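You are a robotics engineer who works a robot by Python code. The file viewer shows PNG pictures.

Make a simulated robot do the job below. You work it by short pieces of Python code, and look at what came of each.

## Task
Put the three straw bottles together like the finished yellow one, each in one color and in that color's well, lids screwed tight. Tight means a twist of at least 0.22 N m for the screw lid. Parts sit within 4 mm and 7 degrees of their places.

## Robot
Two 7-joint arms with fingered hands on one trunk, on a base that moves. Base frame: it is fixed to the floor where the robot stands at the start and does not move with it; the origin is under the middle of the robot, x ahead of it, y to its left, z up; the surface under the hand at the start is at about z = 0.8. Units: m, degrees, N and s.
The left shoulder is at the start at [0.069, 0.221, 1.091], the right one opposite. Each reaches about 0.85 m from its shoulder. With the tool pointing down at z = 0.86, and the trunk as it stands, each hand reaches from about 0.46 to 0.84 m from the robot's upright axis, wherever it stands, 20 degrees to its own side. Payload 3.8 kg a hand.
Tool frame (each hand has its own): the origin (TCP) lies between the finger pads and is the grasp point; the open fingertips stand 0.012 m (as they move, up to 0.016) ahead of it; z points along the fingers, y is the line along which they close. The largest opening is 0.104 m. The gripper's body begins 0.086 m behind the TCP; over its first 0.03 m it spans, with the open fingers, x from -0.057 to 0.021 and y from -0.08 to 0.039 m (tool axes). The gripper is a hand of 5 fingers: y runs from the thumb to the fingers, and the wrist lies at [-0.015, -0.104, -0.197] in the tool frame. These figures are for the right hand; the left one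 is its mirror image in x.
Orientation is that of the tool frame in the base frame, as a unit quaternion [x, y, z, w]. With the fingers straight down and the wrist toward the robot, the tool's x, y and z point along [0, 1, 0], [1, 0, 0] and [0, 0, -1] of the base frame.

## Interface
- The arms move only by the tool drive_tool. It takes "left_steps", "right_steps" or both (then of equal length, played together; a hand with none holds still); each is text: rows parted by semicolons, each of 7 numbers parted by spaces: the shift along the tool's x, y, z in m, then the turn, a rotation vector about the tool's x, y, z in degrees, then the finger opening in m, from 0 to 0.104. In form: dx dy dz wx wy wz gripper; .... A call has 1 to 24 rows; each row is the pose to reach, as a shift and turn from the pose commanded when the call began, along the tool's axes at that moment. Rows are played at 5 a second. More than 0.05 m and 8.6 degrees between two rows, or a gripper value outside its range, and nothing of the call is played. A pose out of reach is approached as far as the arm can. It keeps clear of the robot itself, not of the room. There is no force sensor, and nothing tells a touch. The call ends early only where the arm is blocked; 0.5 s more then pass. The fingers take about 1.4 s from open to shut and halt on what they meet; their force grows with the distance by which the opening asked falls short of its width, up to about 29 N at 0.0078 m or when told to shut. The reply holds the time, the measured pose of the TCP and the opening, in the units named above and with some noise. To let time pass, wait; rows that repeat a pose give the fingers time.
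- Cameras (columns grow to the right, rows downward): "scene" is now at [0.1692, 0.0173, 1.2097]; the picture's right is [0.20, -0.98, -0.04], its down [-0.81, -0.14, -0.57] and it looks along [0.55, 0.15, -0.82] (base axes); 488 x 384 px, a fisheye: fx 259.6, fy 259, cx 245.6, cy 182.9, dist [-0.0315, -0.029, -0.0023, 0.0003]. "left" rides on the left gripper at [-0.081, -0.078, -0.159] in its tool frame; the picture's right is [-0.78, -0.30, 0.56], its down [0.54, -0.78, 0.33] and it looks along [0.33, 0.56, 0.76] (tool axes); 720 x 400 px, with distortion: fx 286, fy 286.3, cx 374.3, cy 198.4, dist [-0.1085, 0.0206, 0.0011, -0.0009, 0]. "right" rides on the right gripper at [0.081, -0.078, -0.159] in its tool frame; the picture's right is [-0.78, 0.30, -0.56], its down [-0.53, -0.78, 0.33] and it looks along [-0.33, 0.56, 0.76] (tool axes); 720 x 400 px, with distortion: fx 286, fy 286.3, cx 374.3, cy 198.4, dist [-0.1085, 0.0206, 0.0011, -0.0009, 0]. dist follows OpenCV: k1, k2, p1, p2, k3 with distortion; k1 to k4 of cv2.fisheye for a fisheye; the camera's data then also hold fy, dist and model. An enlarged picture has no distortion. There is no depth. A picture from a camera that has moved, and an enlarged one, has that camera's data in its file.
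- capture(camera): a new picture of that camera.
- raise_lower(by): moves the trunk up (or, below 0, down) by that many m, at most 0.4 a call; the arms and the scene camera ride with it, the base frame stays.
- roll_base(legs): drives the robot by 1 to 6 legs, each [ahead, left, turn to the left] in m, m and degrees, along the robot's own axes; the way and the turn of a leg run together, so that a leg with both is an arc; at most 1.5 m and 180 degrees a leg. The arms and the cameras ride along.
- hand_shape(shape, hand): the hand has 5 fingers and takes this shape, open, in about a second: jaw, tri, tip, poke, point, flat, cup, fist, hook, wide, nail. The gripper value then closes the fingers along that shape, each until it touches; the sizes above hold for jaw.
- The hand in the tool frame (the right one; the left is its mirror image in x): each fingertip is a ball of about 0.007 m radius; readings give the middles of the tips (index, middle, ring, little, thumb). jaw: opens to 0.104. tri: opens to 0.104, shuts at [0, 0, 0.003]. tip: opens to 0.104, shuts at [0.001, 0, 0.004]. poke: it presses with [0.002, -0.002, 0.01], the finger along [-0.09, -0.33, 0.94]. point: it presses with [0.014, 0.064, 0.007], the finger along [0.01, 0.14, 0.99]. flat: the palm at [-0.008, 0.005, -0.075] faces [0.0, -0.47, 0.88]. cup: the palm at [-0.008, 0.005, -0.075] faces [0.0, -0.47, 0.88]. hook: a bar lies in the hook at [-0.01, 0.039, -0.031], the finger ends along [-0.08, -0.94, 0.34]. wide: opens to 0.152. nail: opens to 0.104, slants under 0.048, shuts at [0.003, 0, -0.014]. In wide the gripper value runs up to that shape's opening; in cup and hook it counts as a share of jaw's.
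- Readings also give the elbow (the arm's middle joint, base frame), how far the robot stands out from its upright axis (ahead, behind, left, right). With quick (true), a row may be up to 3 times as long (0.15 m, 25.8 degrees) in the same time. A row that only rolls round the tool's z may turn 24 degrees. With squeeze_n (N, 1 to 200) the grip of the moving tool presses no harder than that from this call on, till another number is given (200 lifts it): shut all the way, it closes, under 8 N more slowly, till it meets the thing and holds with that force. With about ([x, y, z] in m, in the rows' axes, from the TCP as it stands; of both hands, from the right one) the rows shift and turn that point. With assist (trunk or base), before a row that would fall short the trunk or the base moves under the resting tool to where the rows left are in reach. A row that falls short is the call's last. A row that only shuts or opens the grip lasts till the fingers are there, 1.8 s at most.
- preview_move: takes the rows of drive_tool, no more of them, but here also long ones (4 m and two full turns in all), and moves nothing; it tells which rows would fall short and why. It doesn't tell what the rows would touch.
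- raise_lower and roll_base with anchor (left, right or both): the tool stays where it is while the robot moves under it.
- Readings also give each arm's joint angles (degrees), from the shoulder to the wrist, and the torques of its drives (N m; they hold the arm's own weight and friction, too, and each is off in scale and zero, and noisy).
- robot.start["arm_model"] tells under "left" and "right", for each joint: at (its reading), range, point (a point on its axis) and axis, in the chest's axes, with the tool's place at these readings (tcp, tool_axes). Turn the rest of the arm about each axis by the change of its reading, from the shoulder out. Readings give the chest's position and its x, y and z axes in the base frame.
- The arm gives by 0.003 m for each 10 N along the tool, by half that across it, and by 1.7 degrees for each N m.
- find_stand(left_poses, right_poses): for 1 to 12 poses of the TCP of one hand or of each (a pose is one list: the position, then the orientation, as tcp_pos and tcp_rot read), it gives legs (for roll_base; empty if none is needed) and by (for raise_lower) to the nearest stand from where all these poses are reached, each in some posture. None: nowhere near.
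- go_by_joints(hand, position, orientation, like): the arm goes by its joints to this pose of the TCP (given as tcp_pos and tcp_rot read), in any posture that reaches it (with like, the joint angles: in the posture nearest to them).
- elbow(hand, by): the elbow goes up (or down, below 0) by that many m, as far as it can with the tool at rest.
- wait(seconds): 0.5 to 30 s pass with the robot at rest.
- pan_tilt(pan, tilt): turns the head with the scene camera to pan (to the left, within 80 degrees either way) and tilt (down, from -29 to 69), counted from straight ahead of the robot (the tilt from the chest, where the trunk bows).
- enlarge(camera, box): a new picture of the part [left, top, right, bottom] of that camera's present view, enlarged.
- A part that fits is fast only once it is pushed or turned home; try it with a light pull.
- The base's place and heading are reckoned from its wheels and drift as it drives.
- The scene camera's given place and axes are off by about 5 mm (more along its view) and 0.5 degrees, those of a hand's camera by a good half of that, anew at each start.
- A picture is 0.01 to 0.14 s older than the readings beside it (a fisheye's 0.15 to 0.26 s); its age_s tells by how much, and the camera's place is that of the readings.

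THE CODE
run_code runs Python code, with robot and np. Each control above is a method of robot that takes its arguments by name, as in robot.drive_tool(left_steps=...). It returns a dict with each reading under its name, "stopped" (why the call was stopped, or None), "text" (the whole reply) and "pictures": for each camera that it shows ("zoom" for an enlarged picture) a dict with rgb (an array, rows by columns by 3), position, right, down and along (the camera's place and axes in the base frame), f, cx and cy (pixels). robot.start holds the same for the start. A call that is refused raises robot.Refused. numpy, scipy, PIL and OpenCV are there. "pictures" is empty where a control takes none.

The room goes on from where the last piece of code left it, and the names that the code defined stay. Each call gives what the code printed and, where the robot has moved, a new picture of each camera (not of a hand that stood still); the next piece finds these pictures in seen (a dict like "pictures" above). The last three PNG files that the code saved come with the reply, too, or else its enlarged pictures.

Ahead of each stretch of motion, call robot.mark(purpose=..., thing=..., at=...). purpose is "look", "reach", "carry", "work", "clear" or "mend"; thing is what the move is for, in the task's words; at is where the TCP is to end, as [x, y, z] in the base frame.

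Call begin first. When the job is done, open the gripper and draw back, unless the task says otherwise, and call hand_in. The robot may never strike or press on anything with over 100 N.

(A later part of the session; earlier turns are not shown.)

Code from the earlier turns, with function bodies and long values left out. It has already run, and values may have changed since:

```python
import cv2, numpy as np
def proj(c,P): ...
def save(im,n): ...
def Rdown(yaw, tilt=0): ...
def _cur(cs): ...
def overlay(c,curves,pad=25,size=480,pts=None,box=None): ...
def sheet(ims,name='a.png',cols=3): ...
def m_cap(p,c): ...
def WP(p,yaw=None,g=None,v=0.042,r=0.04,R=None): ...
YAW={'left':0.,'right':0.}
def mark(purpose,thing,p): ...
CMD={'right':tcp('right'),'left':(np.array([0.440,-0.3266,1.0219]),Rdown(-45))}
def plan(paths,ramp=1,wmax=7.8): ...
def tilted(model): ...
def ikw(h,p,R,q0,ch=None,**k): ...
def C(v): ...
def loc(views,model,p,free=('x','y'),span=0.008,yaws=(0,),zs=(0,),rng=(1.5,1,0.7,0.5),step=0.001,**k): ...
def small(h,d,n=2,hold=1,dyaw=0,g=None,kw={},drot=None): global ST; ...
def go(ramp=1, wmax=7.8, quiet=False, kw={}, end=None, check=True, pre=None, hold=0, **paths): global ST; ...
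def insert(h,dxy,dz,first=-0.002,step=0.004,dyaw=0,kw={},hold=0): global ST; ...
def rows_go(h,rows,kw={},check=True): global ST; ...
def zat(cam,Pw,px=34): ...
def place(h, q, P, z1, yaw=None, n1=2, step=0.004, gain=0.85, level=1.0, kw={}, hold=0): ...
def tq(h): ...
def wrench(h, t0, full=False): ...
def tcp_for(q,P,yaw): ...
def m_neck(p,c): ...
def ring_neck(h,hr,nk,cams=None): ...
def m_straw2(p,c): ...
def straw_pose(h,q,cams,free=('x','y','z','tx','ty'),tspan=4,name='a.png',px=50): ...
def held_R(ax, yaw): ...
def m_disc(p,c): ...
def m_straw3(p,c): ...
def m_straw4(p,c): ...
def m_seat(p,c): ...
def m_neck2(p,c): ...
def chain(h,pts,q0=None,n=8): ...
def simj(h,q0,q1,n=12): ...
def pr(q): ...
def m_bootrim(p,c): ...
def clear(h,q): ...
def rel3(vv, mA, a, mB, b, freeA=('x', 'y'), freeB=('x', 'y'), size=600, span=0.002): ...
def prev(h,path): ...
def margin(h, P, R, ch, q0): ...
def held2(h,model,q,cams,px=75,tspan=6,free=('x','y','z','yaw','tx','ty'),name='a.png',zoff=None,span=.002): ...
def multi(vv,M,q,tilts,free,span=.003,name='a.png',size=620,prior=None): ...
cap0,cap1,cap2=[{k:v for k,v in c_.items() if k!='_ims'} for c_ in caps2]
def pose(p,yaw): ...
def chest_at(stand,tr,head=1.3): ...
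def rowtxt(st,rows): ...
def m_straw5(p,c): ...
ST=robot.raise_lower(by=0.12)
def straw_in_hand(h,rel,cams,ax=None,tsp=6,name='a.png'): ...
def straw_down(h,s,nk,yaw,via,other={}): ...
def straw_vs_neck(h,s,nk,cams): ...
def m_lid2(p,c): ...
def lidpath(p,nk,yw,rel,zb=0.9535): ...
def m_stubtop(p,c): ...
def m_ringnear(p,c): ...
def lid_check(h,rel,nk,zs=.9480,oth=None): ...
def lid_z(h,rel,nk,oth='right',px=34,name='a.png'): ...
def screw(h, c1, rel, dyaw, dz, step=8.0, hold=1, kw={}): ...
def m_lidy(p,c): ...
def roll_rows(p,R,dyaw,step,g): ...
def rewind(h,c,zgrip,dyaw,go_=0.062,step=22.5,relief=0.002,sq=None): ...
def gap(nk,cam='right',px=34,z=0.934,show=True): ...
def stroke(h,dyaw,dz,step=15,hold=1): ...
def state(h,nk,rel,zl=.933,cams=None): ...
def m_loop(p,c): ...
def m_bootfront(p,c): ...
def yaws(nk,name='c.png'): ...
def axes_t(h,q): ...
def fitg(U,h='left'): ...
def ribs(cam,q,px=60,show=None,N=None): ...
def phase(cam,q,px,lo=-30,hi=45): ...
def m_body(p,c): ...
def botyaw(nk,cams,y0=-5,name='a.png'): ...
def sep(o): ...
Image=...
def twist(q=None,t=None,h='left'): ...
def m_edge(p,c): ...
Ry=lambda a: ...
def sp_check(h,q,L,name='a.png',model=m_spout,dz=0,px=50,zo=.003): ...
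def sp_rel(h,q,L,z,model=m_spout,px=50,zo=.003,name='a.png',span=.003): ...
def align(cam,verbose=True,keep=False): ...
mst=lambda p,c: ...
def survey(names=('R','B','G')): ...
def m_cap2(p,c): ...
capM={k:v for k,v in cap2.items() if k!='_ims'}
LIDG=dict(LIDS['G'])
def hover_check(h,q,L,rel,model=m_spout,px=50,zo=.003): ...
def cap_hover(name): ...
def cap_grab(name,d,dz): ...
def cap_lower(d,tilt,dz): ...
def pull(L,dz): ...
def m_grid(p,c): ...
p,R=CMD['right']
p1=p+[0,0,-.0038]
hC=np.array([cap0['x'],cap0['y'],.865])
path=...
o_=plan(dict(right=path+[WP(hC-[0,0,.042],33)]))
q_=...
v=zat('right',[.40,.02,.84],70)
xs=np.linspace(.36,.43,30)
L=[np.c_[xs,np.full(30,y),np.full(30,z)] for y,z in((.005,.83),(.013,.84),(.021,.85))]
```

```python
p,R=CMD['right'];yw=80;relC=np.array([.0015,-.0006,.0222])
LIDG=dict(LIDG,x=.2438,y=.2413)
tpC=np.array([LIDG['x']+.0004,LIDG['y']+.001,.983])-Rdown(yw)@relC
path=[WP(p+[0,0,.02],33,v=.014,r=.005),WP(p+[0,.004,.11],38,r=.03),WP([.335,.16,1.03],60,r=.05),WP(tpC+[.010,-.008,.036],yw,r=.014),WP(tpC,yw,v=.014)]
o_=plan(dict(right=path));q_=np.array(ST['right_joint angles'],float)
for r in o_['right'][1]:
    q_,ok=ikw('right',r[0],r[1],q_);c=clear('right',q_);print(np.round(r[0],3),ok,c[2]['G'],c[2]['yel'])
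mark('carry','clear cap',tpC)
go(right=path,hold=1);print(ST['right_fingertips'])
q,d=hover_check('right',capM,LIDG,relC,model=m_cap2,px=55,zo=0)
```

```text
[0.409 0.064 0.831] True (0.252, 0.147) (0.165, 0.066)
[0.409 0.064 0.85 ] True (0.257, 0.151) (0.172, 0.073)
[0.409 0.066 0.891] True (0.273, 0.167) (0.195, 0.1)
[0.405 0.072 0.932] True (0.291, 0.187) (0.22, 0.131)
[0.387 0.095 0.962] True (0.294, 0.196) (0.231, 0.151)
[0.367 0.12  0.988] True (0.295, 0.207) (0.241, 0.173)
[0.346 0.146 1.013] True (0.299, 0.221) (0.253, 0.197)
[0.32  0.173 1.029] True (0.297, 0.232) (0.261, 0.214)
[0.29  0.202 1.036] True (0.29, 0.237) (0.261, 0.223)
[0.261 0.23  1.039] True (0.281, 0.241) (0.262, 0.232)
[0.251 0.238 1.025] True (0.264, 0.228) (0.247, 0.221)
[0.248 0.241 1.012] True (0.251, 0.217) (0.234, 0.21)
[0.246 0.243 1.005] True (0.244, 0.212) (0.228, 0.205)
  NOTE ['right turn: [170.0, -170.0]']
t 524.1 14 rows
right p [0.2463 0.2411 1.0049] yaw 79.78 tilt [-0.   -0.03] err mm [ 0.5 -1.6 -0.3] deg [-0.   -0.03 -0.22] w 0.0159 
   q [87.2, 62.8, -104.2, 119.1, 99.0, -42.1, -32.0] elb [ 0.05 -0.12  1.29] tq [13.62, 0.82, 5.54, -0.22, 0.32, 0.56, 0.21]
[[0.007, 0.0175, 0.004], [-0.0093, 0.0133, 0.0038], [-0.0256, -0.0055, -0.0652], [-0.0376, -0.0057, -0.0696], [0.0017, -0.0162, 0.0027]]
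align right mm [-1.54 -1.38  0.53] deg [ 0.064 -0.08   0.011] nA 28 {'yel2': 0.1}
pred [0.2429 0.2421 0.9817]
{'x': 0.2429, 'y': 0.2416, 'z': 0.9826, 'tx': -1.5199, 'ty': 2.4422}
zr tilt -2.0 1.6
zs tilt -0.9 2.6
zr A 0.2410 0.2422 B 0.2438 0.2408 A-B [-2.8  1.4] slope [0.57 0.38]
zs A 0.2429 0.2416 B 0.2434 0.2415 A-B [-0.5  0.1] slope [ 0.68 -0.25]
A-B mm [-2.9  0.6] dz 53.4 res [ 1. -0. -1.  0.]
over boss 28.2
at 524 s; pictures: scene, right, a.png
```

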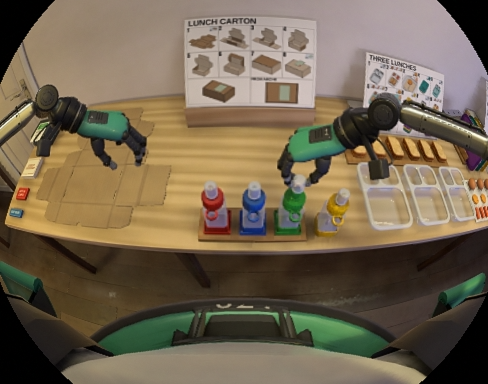

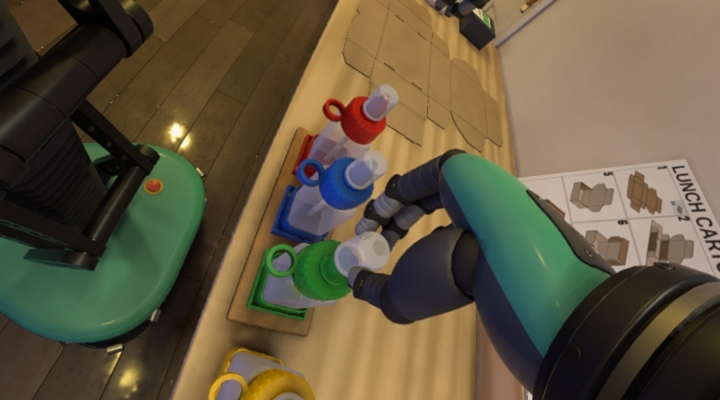

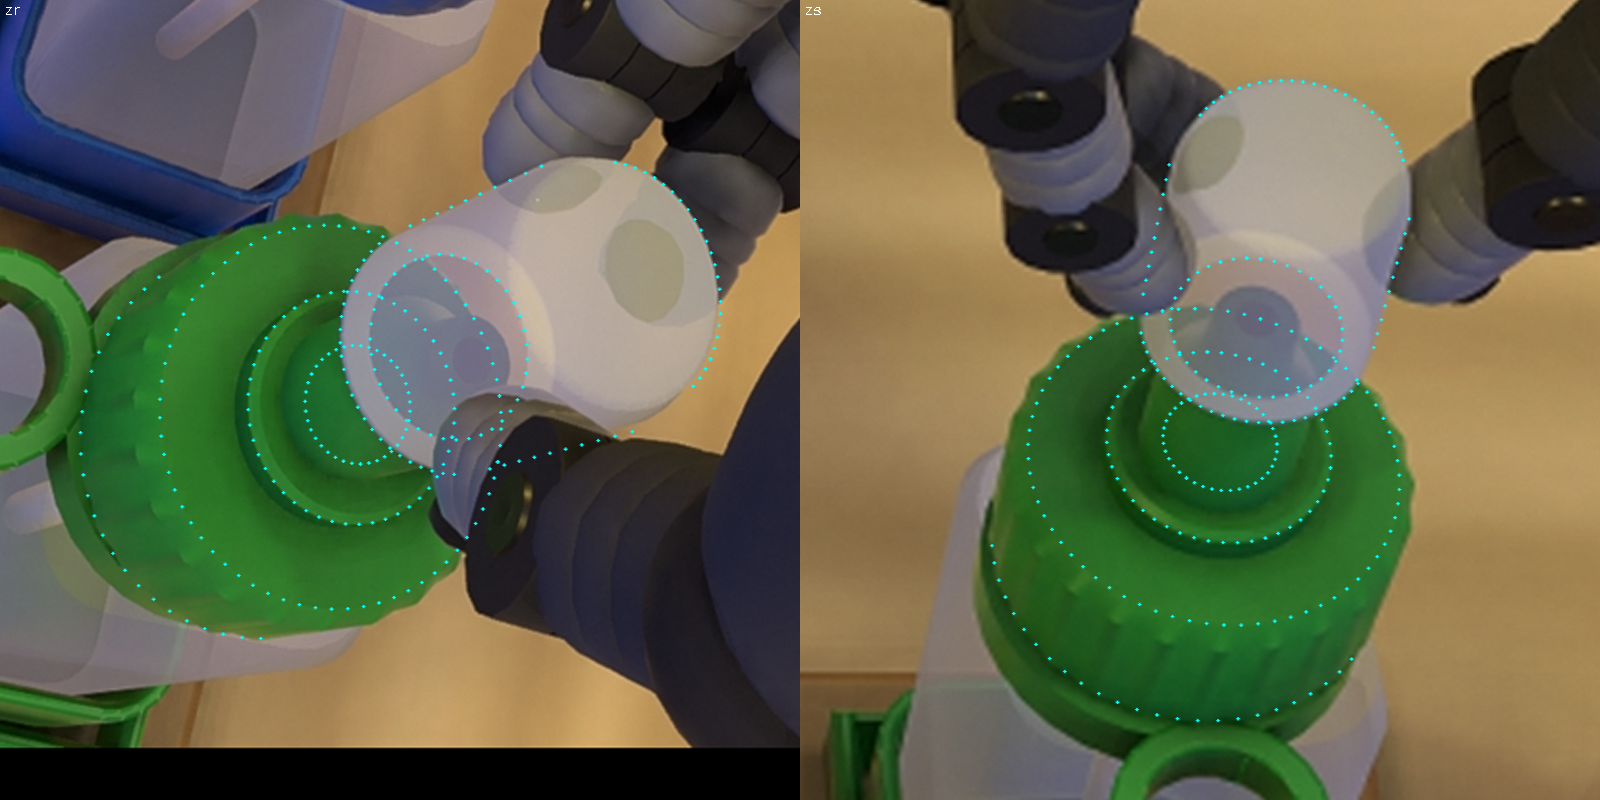

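```python
t0=tq('right')
mark('carry','clear cap',CMD['right'][0]+[.0014,-.001,-.0265])
cap_lower((.0014,-.001),(-1.4,1.9),-.021)
wrench('right',t0);print(ST['right_fingertips'])
align('right',False);align('scene',False)
d=sp_rel('right',dict(q,tx=0,ty=0),LIDG,.9625,model=m_cap2,px=55,zo=0);print('over boss %.1f'%((d[2]-.0252)*1e3))
```

```text
NOTE ['right turn: [170.0, -170.0]']
t 525.7 read [0.2463 0.2401 0.9838]
right p [0.2469 0.2405 0.9828] yaw 79.86 tilt [ 1.53 -1.86] err mm [ 0.5 -0.6 -1.4] deg [ 0.13  0.04 -0.14] w 0.016 
   q [84.1, 63.2, -105.9, 118.2, 97.1, -36.8, -35.0] elb [ 0.046 -0.119  1.284] tq [14.17, 1.92, 5.57, 0.57, 0.33, 0.46, 0.18]
F [-1.  -1.3  1.9] M [ 0.01 -0.08  0.01]
[[0.007, 0.0175, 0.004], [-0.0093, 0.0133, 0.0038], [-0.0256, -0.0055, -0.0652], [-0.0376, -0.0057, -0.0696], [-0.0001, -0.0159, 0.0025]]
zr A 0.2432 0.2410 B 0.2447 0.2409 A-B [-1.5  0.2] slope [0.62 0.43]
zs A 0.2423 0.2431 B 0.2435 0.2420 A-B [-1.3  1. ] slope [ 0.64 -0.23]
A-B mm [-0.7  0.7] dz 30.3 res [ 0.1  0.1 -0.1 -0.1]
over boss 5.1
at 526 s; pictures: scene, right, a.png
```

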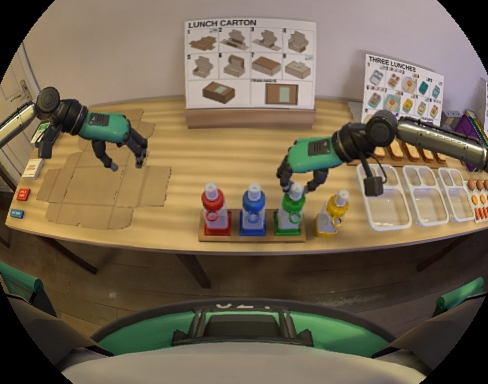

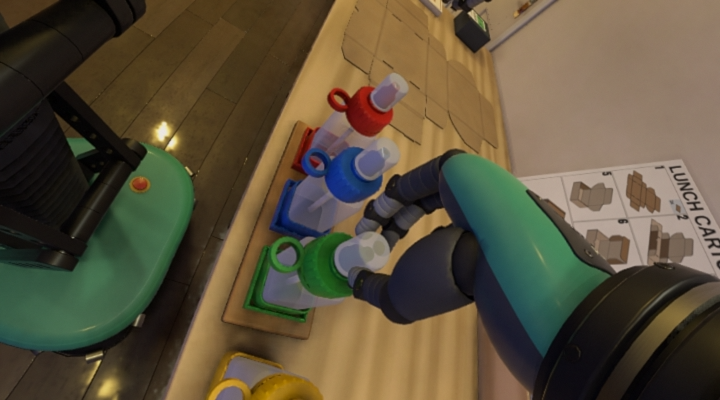

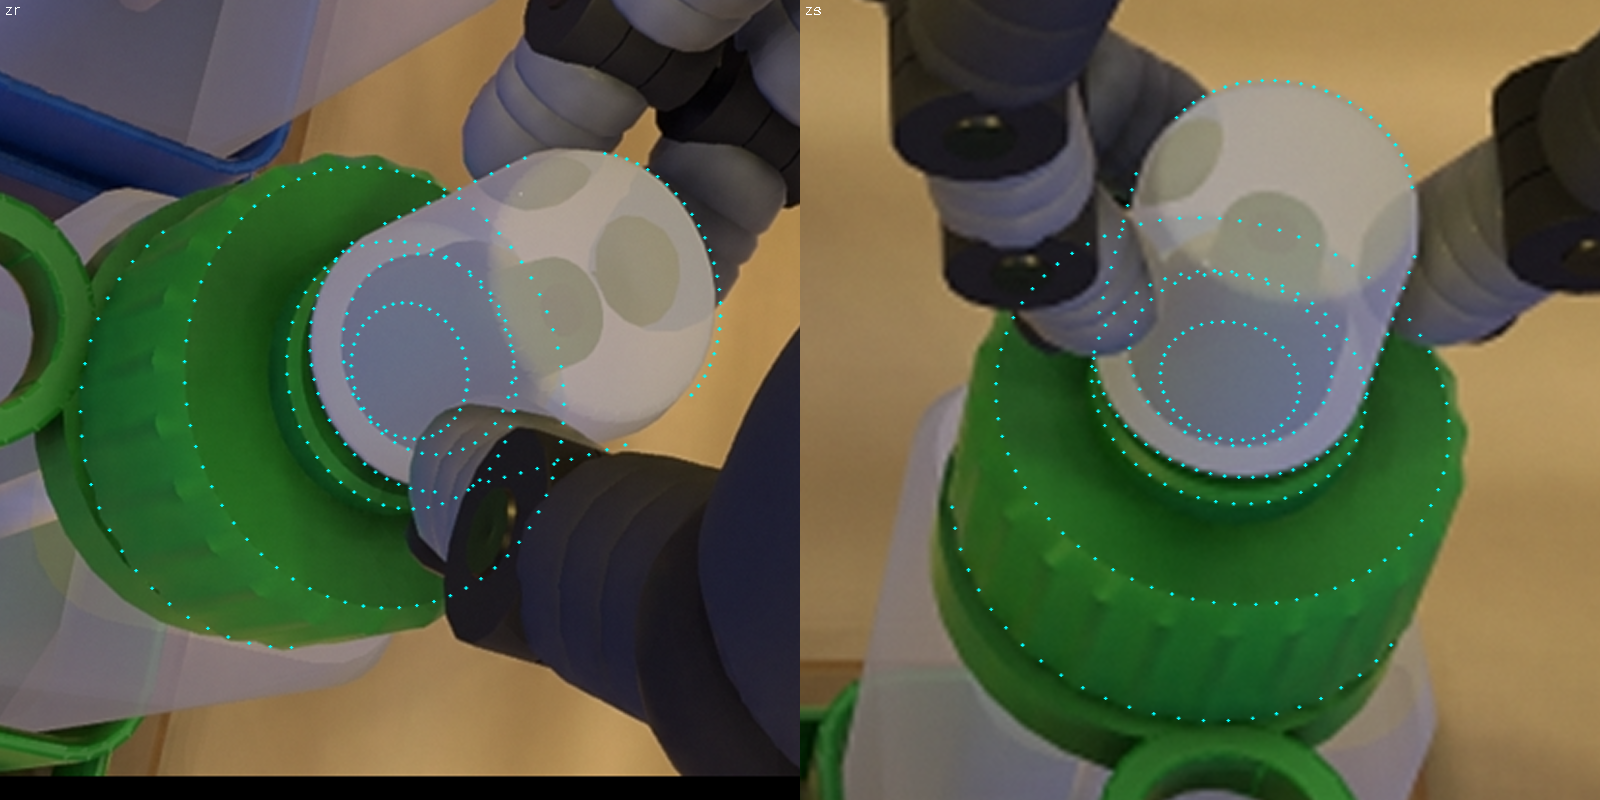

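```python
mark('work','clear cap',CMD['right'][0]+[0,0,-.0125])
insert('right',(0,-.0005),-0.0125,first=-0.003,step=0.003,hold=1)
wrench('right',t0);print(ST['right_fingertips'])
align('right',False);align('scene',False)
d=sp_rel('right',dict(q,tx=0,ty=0),LIDG,.9568,model=m_cap2,px=55,zo=0,span=.002);print('over boss %.1f'%((d[2]-.0252)*1e3))
```

```text
NOTE ['right turn: [170.0, -170.0]']
t 527.0 read [0.2459 0.2403 0.9768]
right p [0.247  0.2404 0.9769] yaw 79.64 tilt [ 1.81 -2.28] err mm [ 0.5 -0.2  5.2] deg [ 0.43 -0.37 -0.36] w 0.0166 
   q [83.1, 62.8, -105.9, 117.5, 96.8, -35.9, -35.6] elb [ 0.047 -0.119  1.28 ] tq [9.21, 0.69, 1.6, -1.06, -0.16, -0.36, 0.11]
F [ -0.1   0.8 -11.4] M [-0.01 -0.02  0.01]
[[0.008, 0.0166, 0.0031], [-0.0087, 0.0113, 0.0027], [-0.0256, -0.0055, -0.0652], [-0.0376, -0.0057, -0.0696], [-0.0001, -0.0159, 0.0025]]
zr A 0.2429 0.2414 B 0.2436 0.2411 A-B [-0.6  0.3] slope [0.64 0.44]
zs A 0.2429 0.2422 B 0.2436 0.2418 A-B [-0.7  0.4] slope [ 0.64 -0.23]
A-B mm [-0.6  0.4] dz 25.5 res [-0.1  0.   0.1 -0. ]
over boss 0.3
at 527 s; pictures: scene, right, a.png
```

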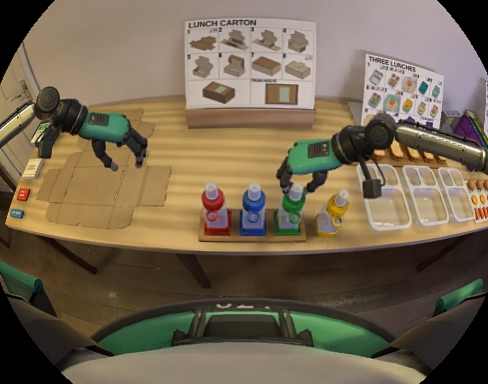

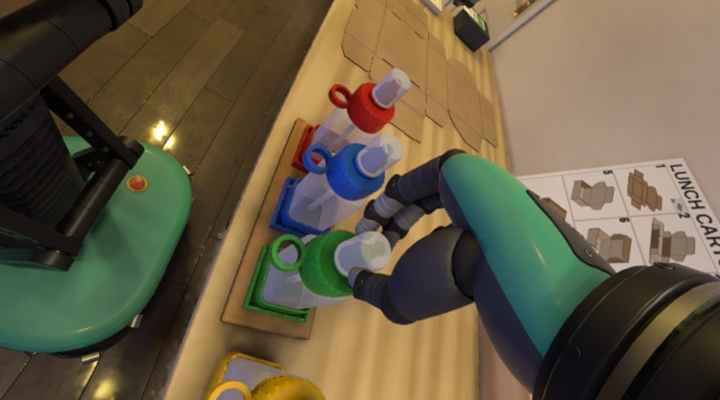

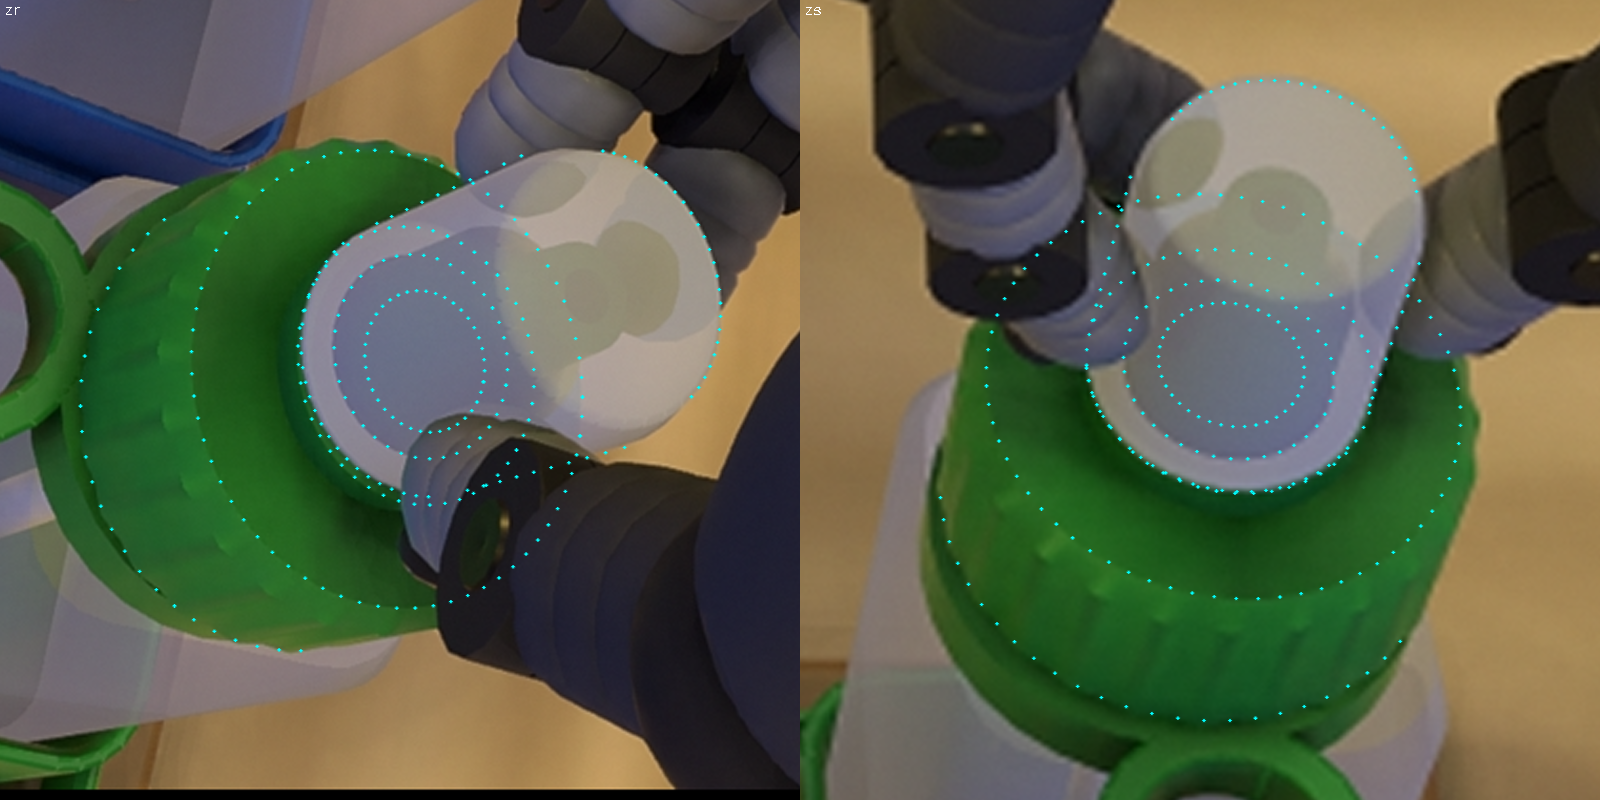

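```python
L=LIDG;vs0=zat('scene',[L['x'],L['y'],.90],30)
small('right',(0,0,.0102),n=3,hold=1,dyaw=-2.5);YAW['right']-=2.5
wrench('right',t0)
align('right',False);align('scene',False)
d=sp_rel('right',dict(q,tx=0,ty=0),dict(L,z=.9325),.958,model=m_cap2,px=55,zo=0,span=.003);print('over boss %.1f'%((d[2]-.0252)*1e3))
vs1=zat('scene',[L['x'],L['y'],.90],30)
sheet([overlay(C(v),m_lid2(L,C(v))+m_bootfront(dict(x=.2445,y=L['y'],z=.8128,yaw=0),C(v)),size=800,pad=90) for v in(vs0,vs1)],'b.png')
```

```text
NOTE ['right turn: [160.0, -170.0]']
t 528.1 read [0.2459 0.2377 0.9808]
right p [0.2469 0.238  0.9827] yaw 77.49 tilt [ 1.58 -1.83] err mm [ 0.5 -2.6  0.8] deg [ 0.27  0.13 -0.  ] w 0.0163 
   q [83.7, 63.6, -105.9, 118.7, 94.9, -35.9, -31.6] elb [ 0.043 -0.121  1.286] tq [13.16, 1.67, 5.95, 0.98, 0.4, 0.72, 0.18]
F [-0.7  0.5  1. ] M [ 0.03 -0.1   0.01]
zr A 0.2443 0.2410 B 0.2447 0.2405 A-B [-0.4  0.5] slope [0.63 0.41]
zs A 0.2439 0.2406 B 0.2446 0.2403 A-B [-0.6  0.3] slope [ 0.64 -0.24]
A-B mm [-0.6  0.4] dz 25.7 res [-0.1 -0.   0.1  0. ]
over boss 0.5
at 528 s; pictures: scene, right, a.png, b.png
```

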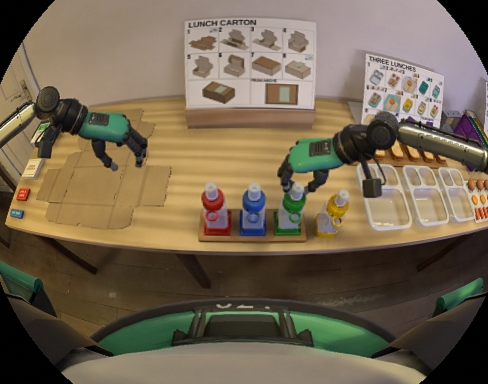

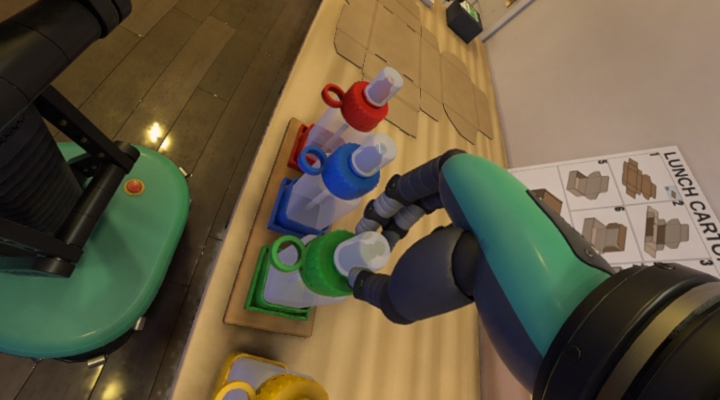

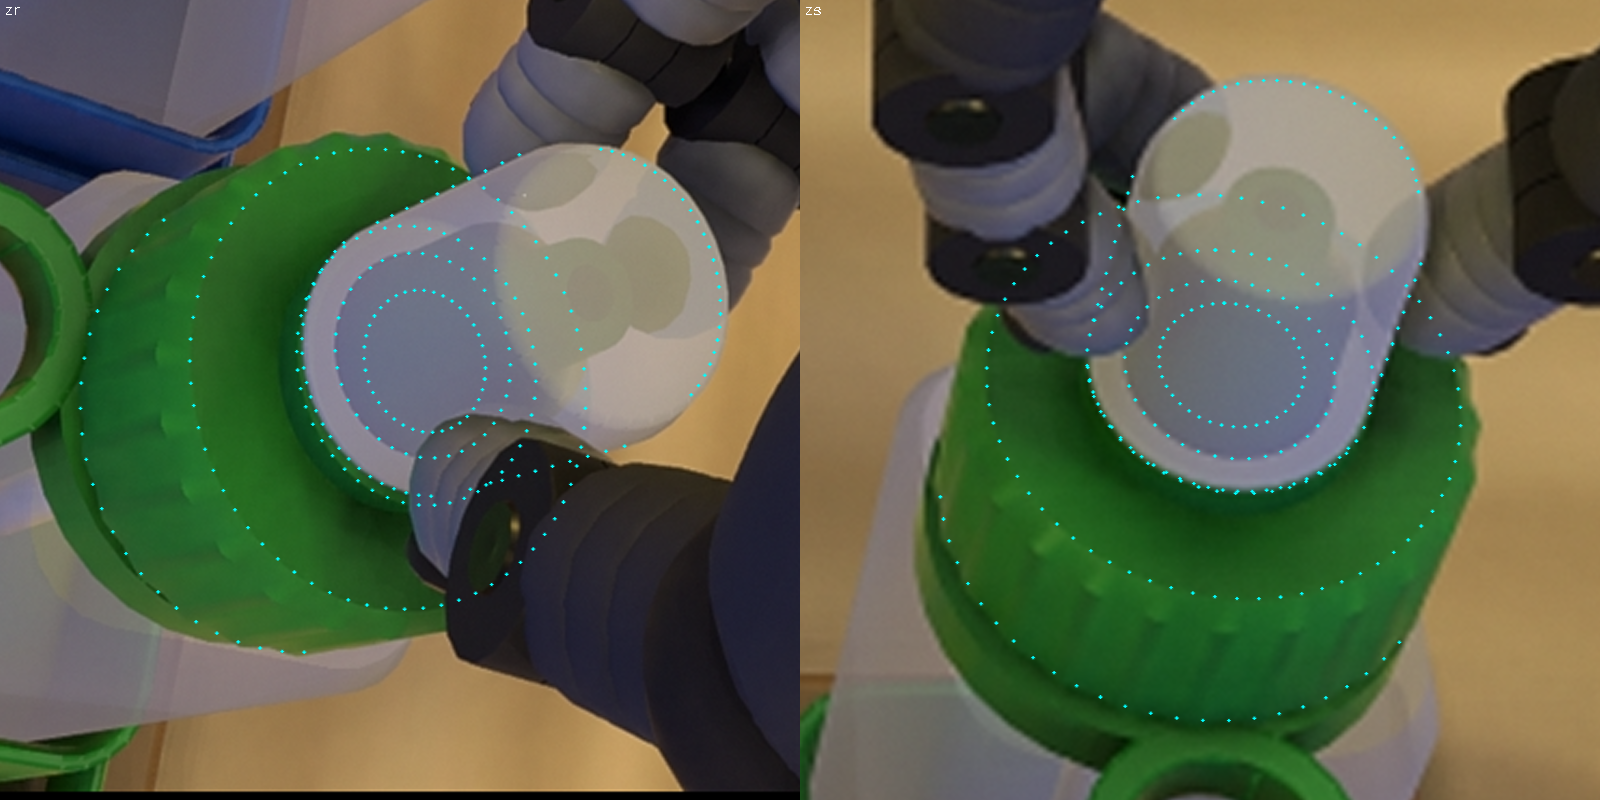

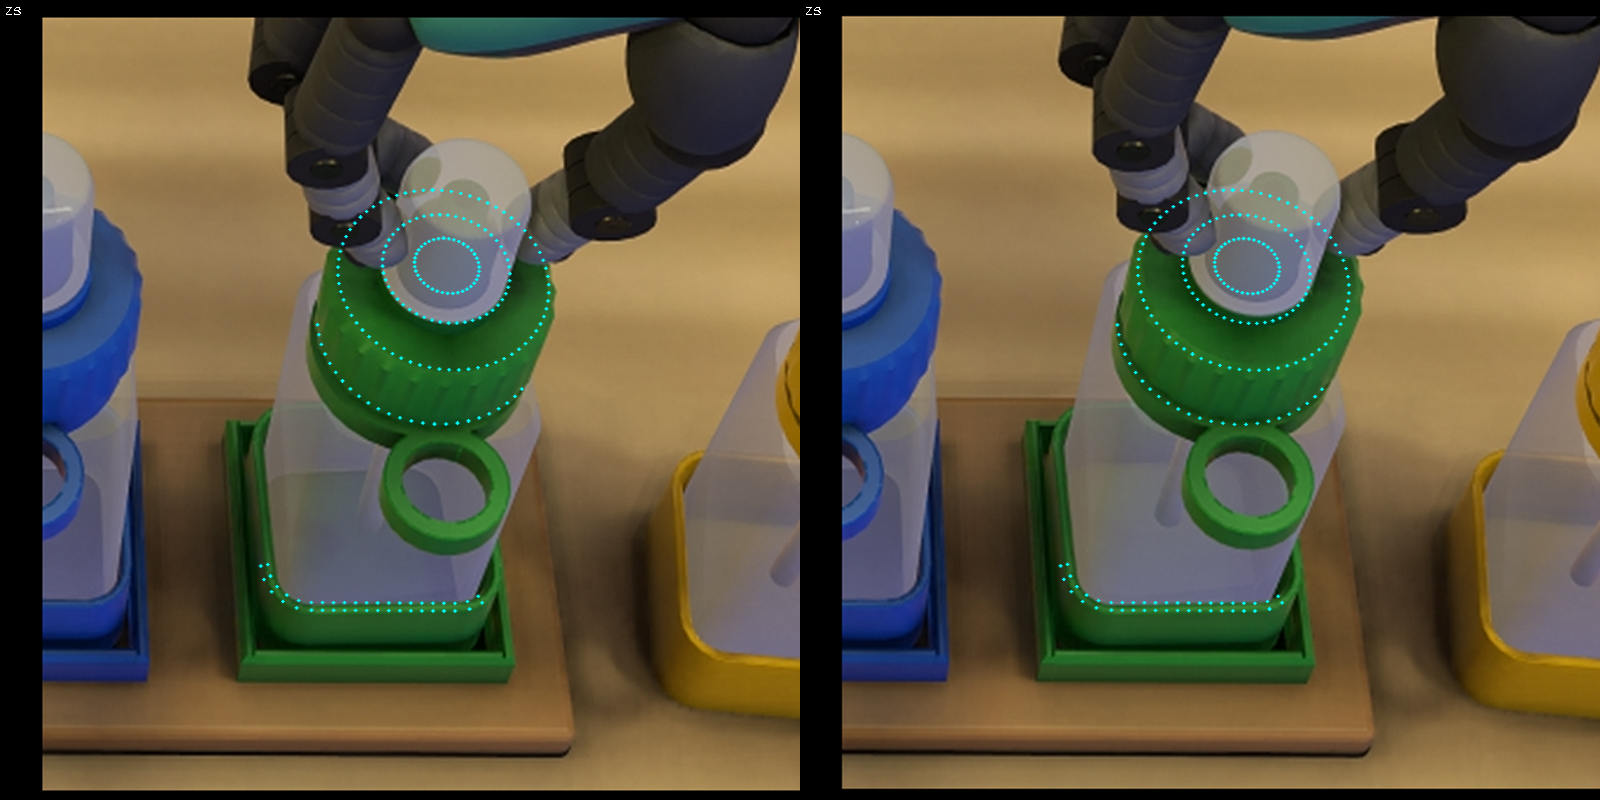

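```python
p,R=CMD['right'];p1=p+[0,.0005,-.0042]
end=np.array([.31,.10,1.09])
path=[WP(p1+[0,0,.05],77.5,v=.02,r=.015),WP(end,82)]
print(prev('right',path))
mark('clear','clear cap',end)
rows_go('right',[(p1,R,0),(p1,R,.05)])
go(right=path,hold=1)
align('scene');align('right');align('left')
LIDS,im2=survey();sheet(im2,cols=3)
z=robot.enlarge(camera='scene',box=[190,165,365,255])['pictures']['zoom'];Image.fromarray(z['rgb']).resize((1600,int(1600*z['rgb'].shape[0]/z['rgb'].shape[1]))).save('b.png')
```

```text
(8, 'every row is in reach')
  NOTE ['right turn: [160.0, -170.0]']
t 530.3 read [0.2478 0.2391 0.9762]
right p [0.2466 0.24   0.9776] yaw 77.59 tilt [ 1.61 -1.84] err mm [ 0.2 -1.1 -0.2] deg [0.29 0.12 0.1 ] w 0.0496 
   q [83.1, 63.2, -106.1, 118.2, 94.5, -35.4, -31.6] elb [ 0.047 -0.121  1.284] tq [13.77, 1.37, 5.35, 0.57, 0.33, 0.55, 0.15]
  NOTE ['right turn: [200.0, -130.0]']
t 532.4 9 rows
right p [0.31   0.0977 1.0896] yaw 82.03 tilt [ 0.4  -0.12] err mm [-0.  -2.3 -0.4] deg [ 0.4  -0.12  0.03] w 0.0496 
   q [94.1, 72.3, -96.7, 101.0, 122.5, -65.1, -61.4] elb [ 0.007 -0.14   1.306] tq [14.22, 0.54, 6.37, -0.77, 0.58, 0.16, 0.22]
align scene mm [-0.13 -0.11 -0.13] deg [-0.03  -0.087 -0.075] nA 83 {'yel2': 0.1}
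align right mm [-0.22 -1.39  0.95] deg [ 0.105 -0.052 -0.047] nA 33 {}
align left mm [-0.36 -0.15 -0.4 ] deg [-0.01   0.086 -0.161] nA 66 {'yel2': 0.2}
R lid 0.2442 0.4198 | ring 0.2466 0.4211 yaw 179.6 | boot 0.2452 0.4194 yaw 0.6 | bottle 0.2448 0.4200 yaw 0.0
B lid 0.2433 0.3298 | ring 0.2438 0.3318 yaw 181.2 | boot 0.2452 0.3305 yaw 0.5 | bottle 0.2445 0.3292 yaw -1.8
G lid 0.2439 0.2419 | ring 0.2424 0.2430 yaw 182.2 | boot 0.2445 0.2404 yaw 1.9 | bottle 0.2454 0.2412 yaw 2.9
at 532 s; pictures: scene, right, a.png, b.png
```

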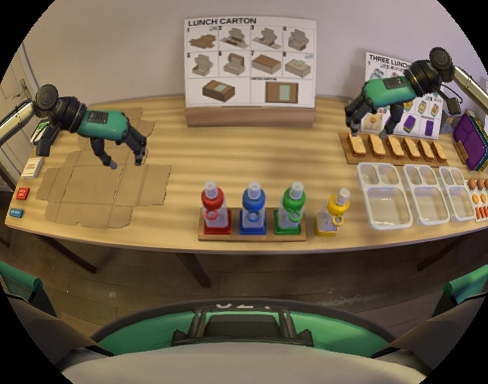

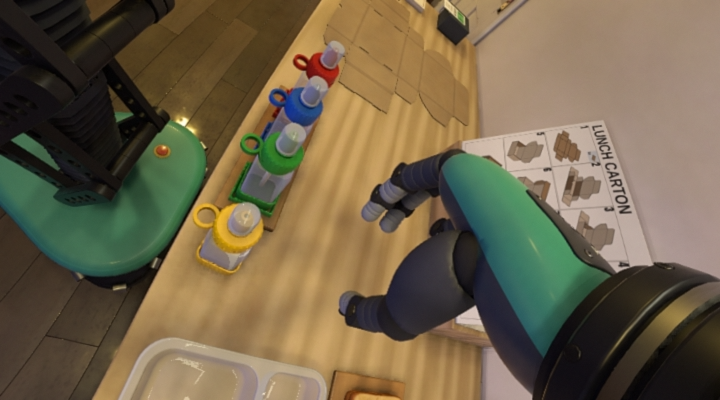

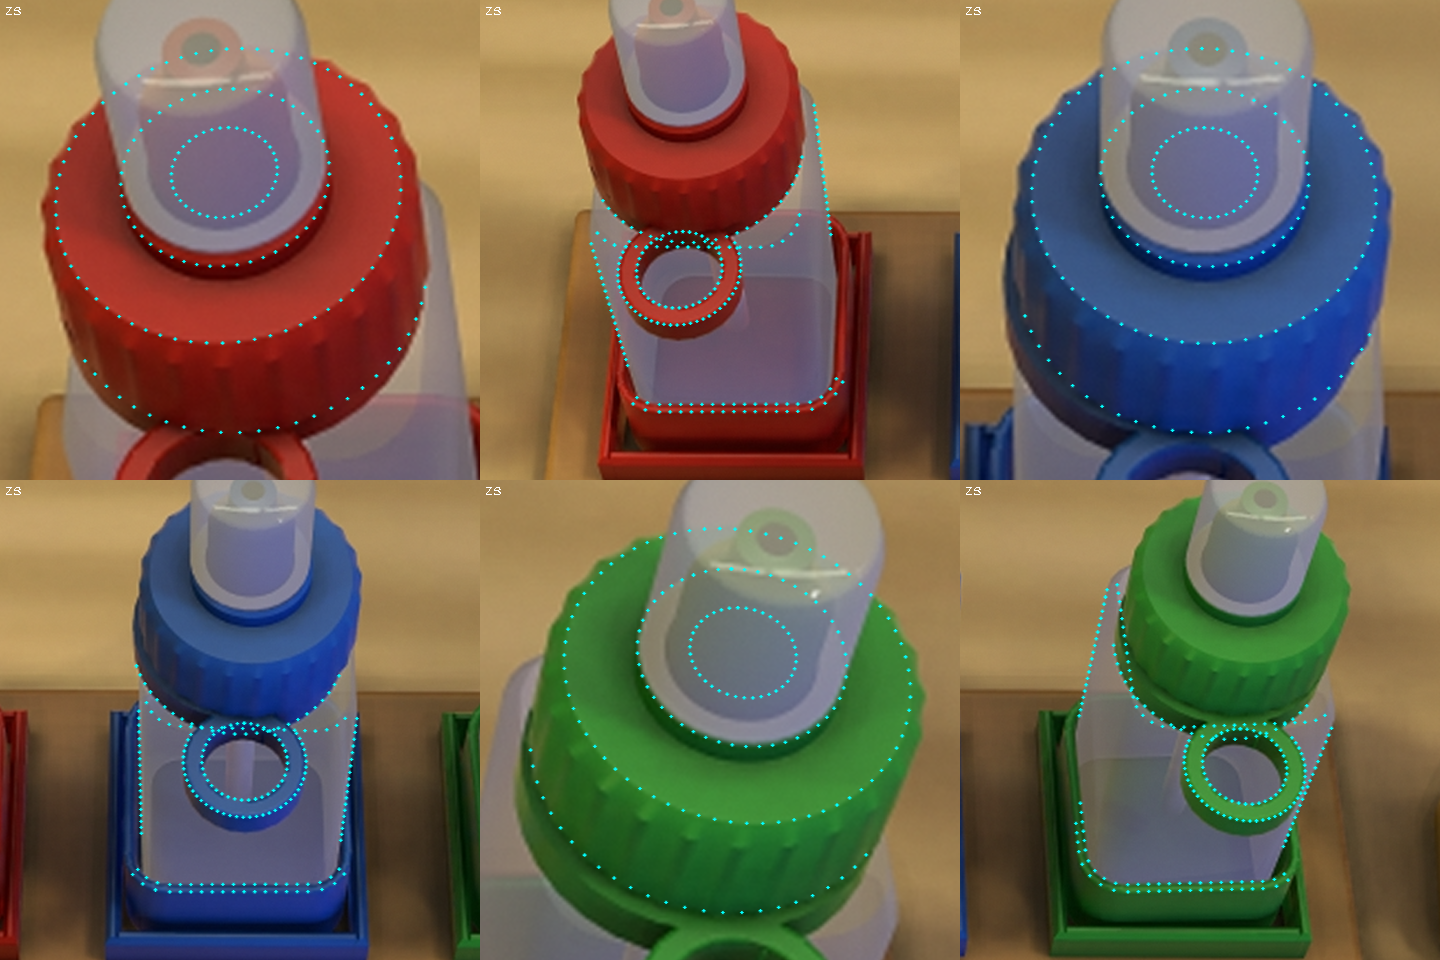

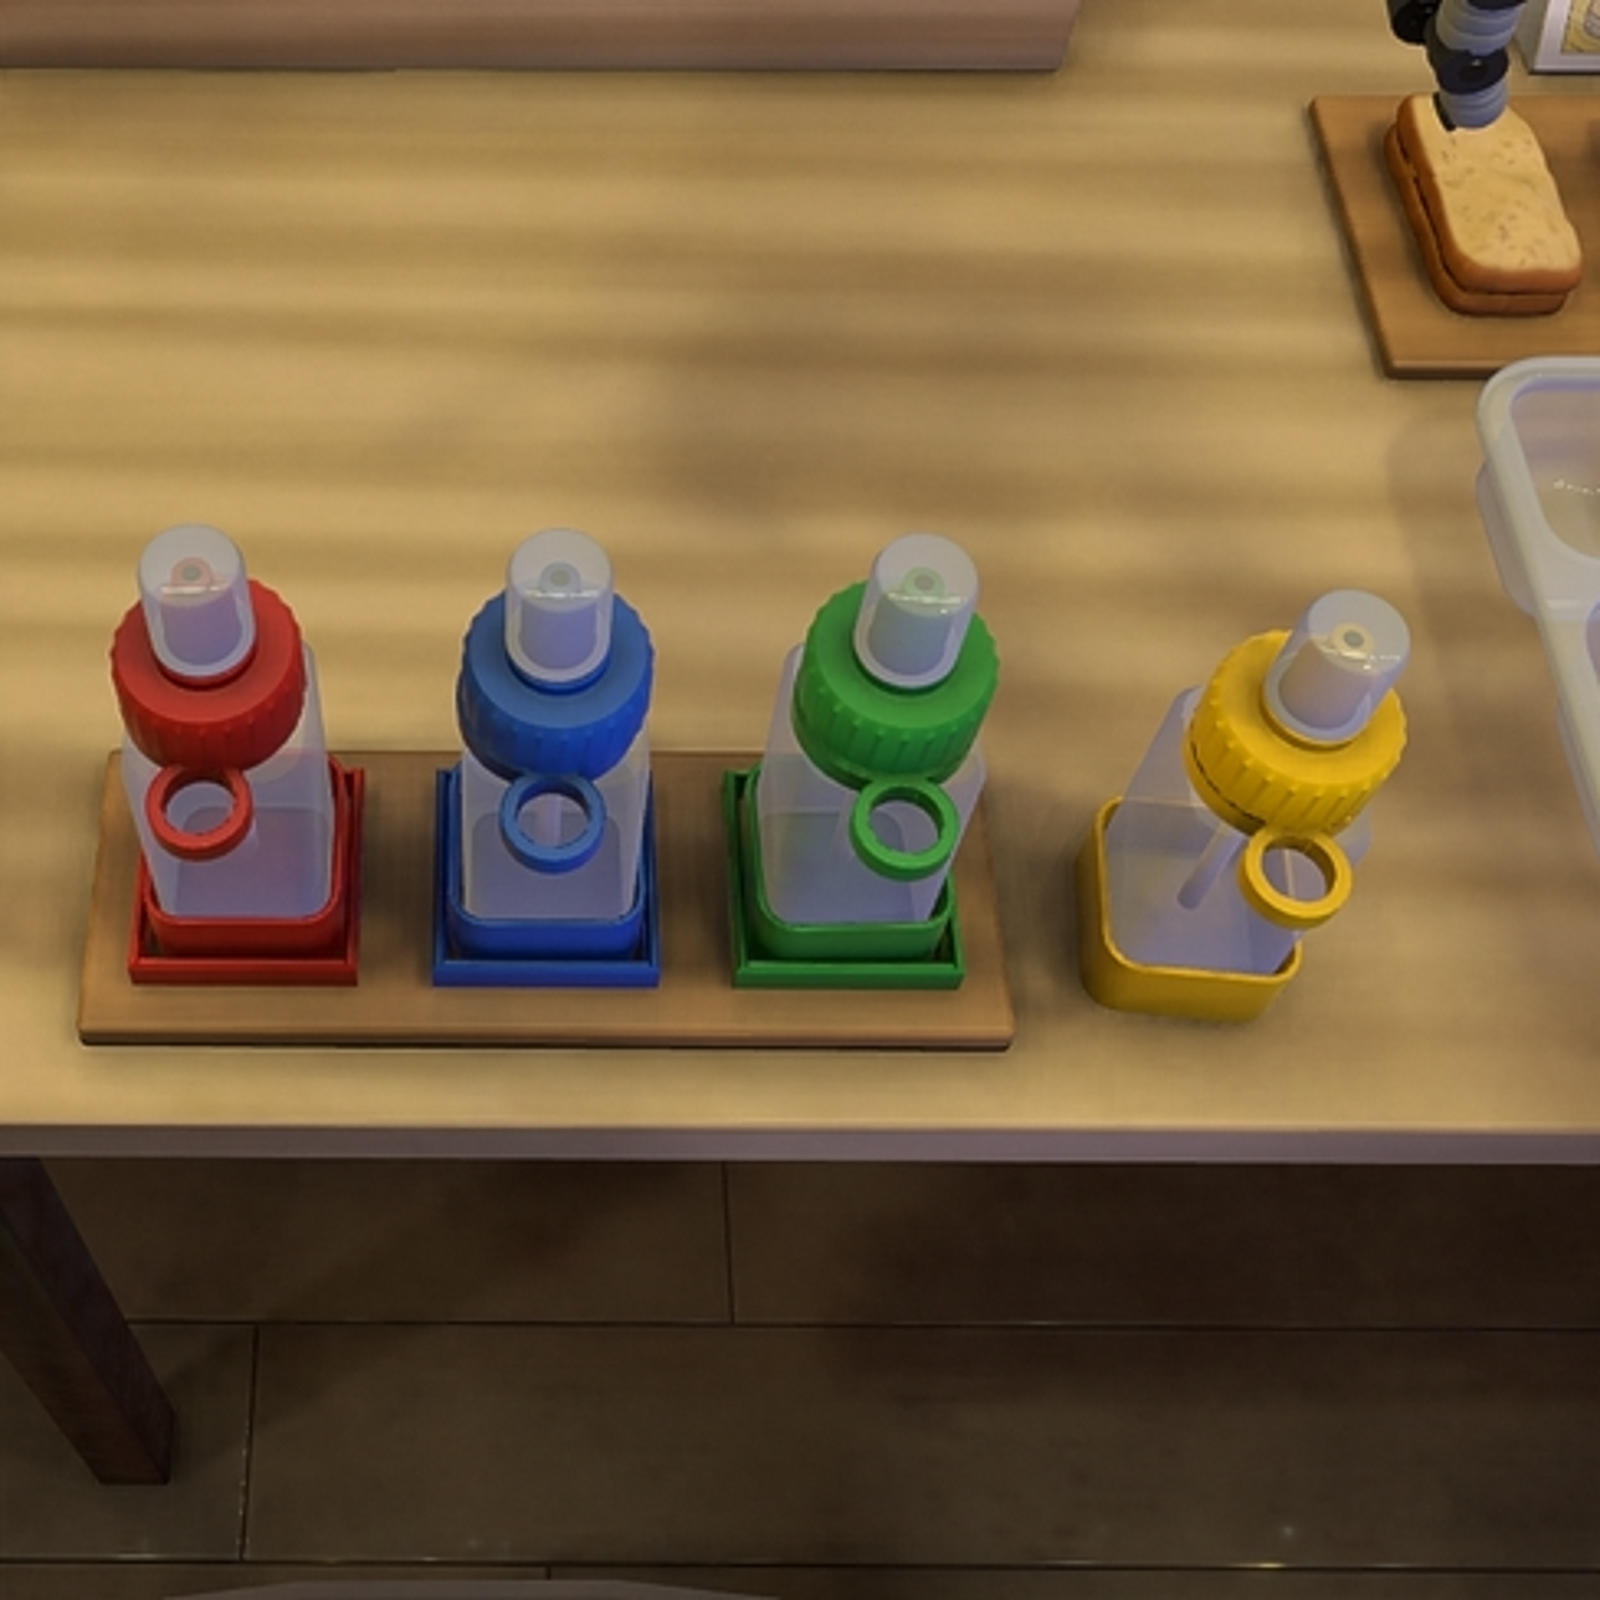

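```python
ims=[]
for nm,nk,z0 in (('R',(.2442,.4198),.9312),('B',(.2433,.3298),.9312),('G',(.2439,.2419),.9312),('Y',(.2353,.1368),.919)):
    cams={'R':dict(scene=22,left=34,right=26),'B':dict(scene=22,left=26,right=30),'G':dict(scene=22,right=36),'Y':dict(scene=22,right=40)}[nm]
    vv=[zat(c,[*nk,z0+.018],px) for c,px in cams.items()]
    ml=lambda p,c:m_lid2(p,c)[2:]
    a=multi(vv,tilted(ml),dict(x=nk[0],y=nk[1],z=z0,H=.025),[(0,0)],['x','y','z','tx','ty'],name=None,prior=dict(tx=2,ty=2,z=.003),span=.002)
    c=multi(vv,tilted(m_cap),dict(capM,x=a['x'],y=a['y'],z=a['z']+.0255),[(0,0)],['x','y','z','tx','ty'],name=None,prior=dict(tx=3,ty=3,z=.003),span=.002)
    vr=[zat(cc,[nk[0]-.015,nk[1],z0-.005],px) for cc,px in cams.items()]
    r=loc(vr,m_loop,dict(x=a['x'],y=a['y'],z=a['z']-.009,yaw=180 if nm!='Y' else 175),['x','y','z','yaw'],span=.003,step=.0005,yaws=(-4,-2,0,2,4),zs=(-.001,0,.001),name=None,quiet=True,rng=(1,.7,.5))
    print(nm,'lid %.4f %.4f z %.4f tilt %.1f %.1f | cap-lid %.1f %.1f %.1f tilt %.1f %.1f | ring-lid %.1f %.1f %.1f yaw %.1f'%(a['x'],a['y'],a['z'],a['tx'],a['ty'],*[(c[k]-a[k])*1e3 for k in 'xyz'],c['tx'],c['ty'],*[(r[k]-a[k])*1e3 for k in 'xyz'],r['yaw']))
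    for v in (vv[0],vv[1]):ims.append(overlay(C(v),list(tilted(ml)(a,C(v)))+list(tilted(m_cap)(c,C(v)))+list(_cur(m_loop(r,C(v)))),size=490,pad=15))
sheet(ims,cols=4)
```

```text
R lid 0.2449 0.4201 z 0.9301 tilt 0.2 -0.1 | cap-lid 0.7 -0.1 25.9 tilt 0.0 0.5 | ring-lid 2.2 0.6 -9.6 yaw 180.0
B lid 0.2437 0.3310 z 0.9313 tilt -0.2 0.1 | cap-lid 1.1 -0.9 24.8 tilt 0.0 0.2 | ring-lid 0.5 0.9 -10.0 yaw 181.5
G lid 0.2443 0.2417 z 0.9308 tilt -0.2 -0.4 | cap-lid -0.2 0.3 24.6 tilt 0.5 -0.1 | ring-lid -1.6 0.3 -10.7 yaw 182.4
Y lid 0.2353 0.1353 z 0.9184 tilt 0.4 -0.2 | cap-lid -0.1 0.0 25.5 tilt -1.7 0.3 | ring-lid 0.3 0.4 -10.3 yaw 174.9
at 532 s; pictures: a.png
```

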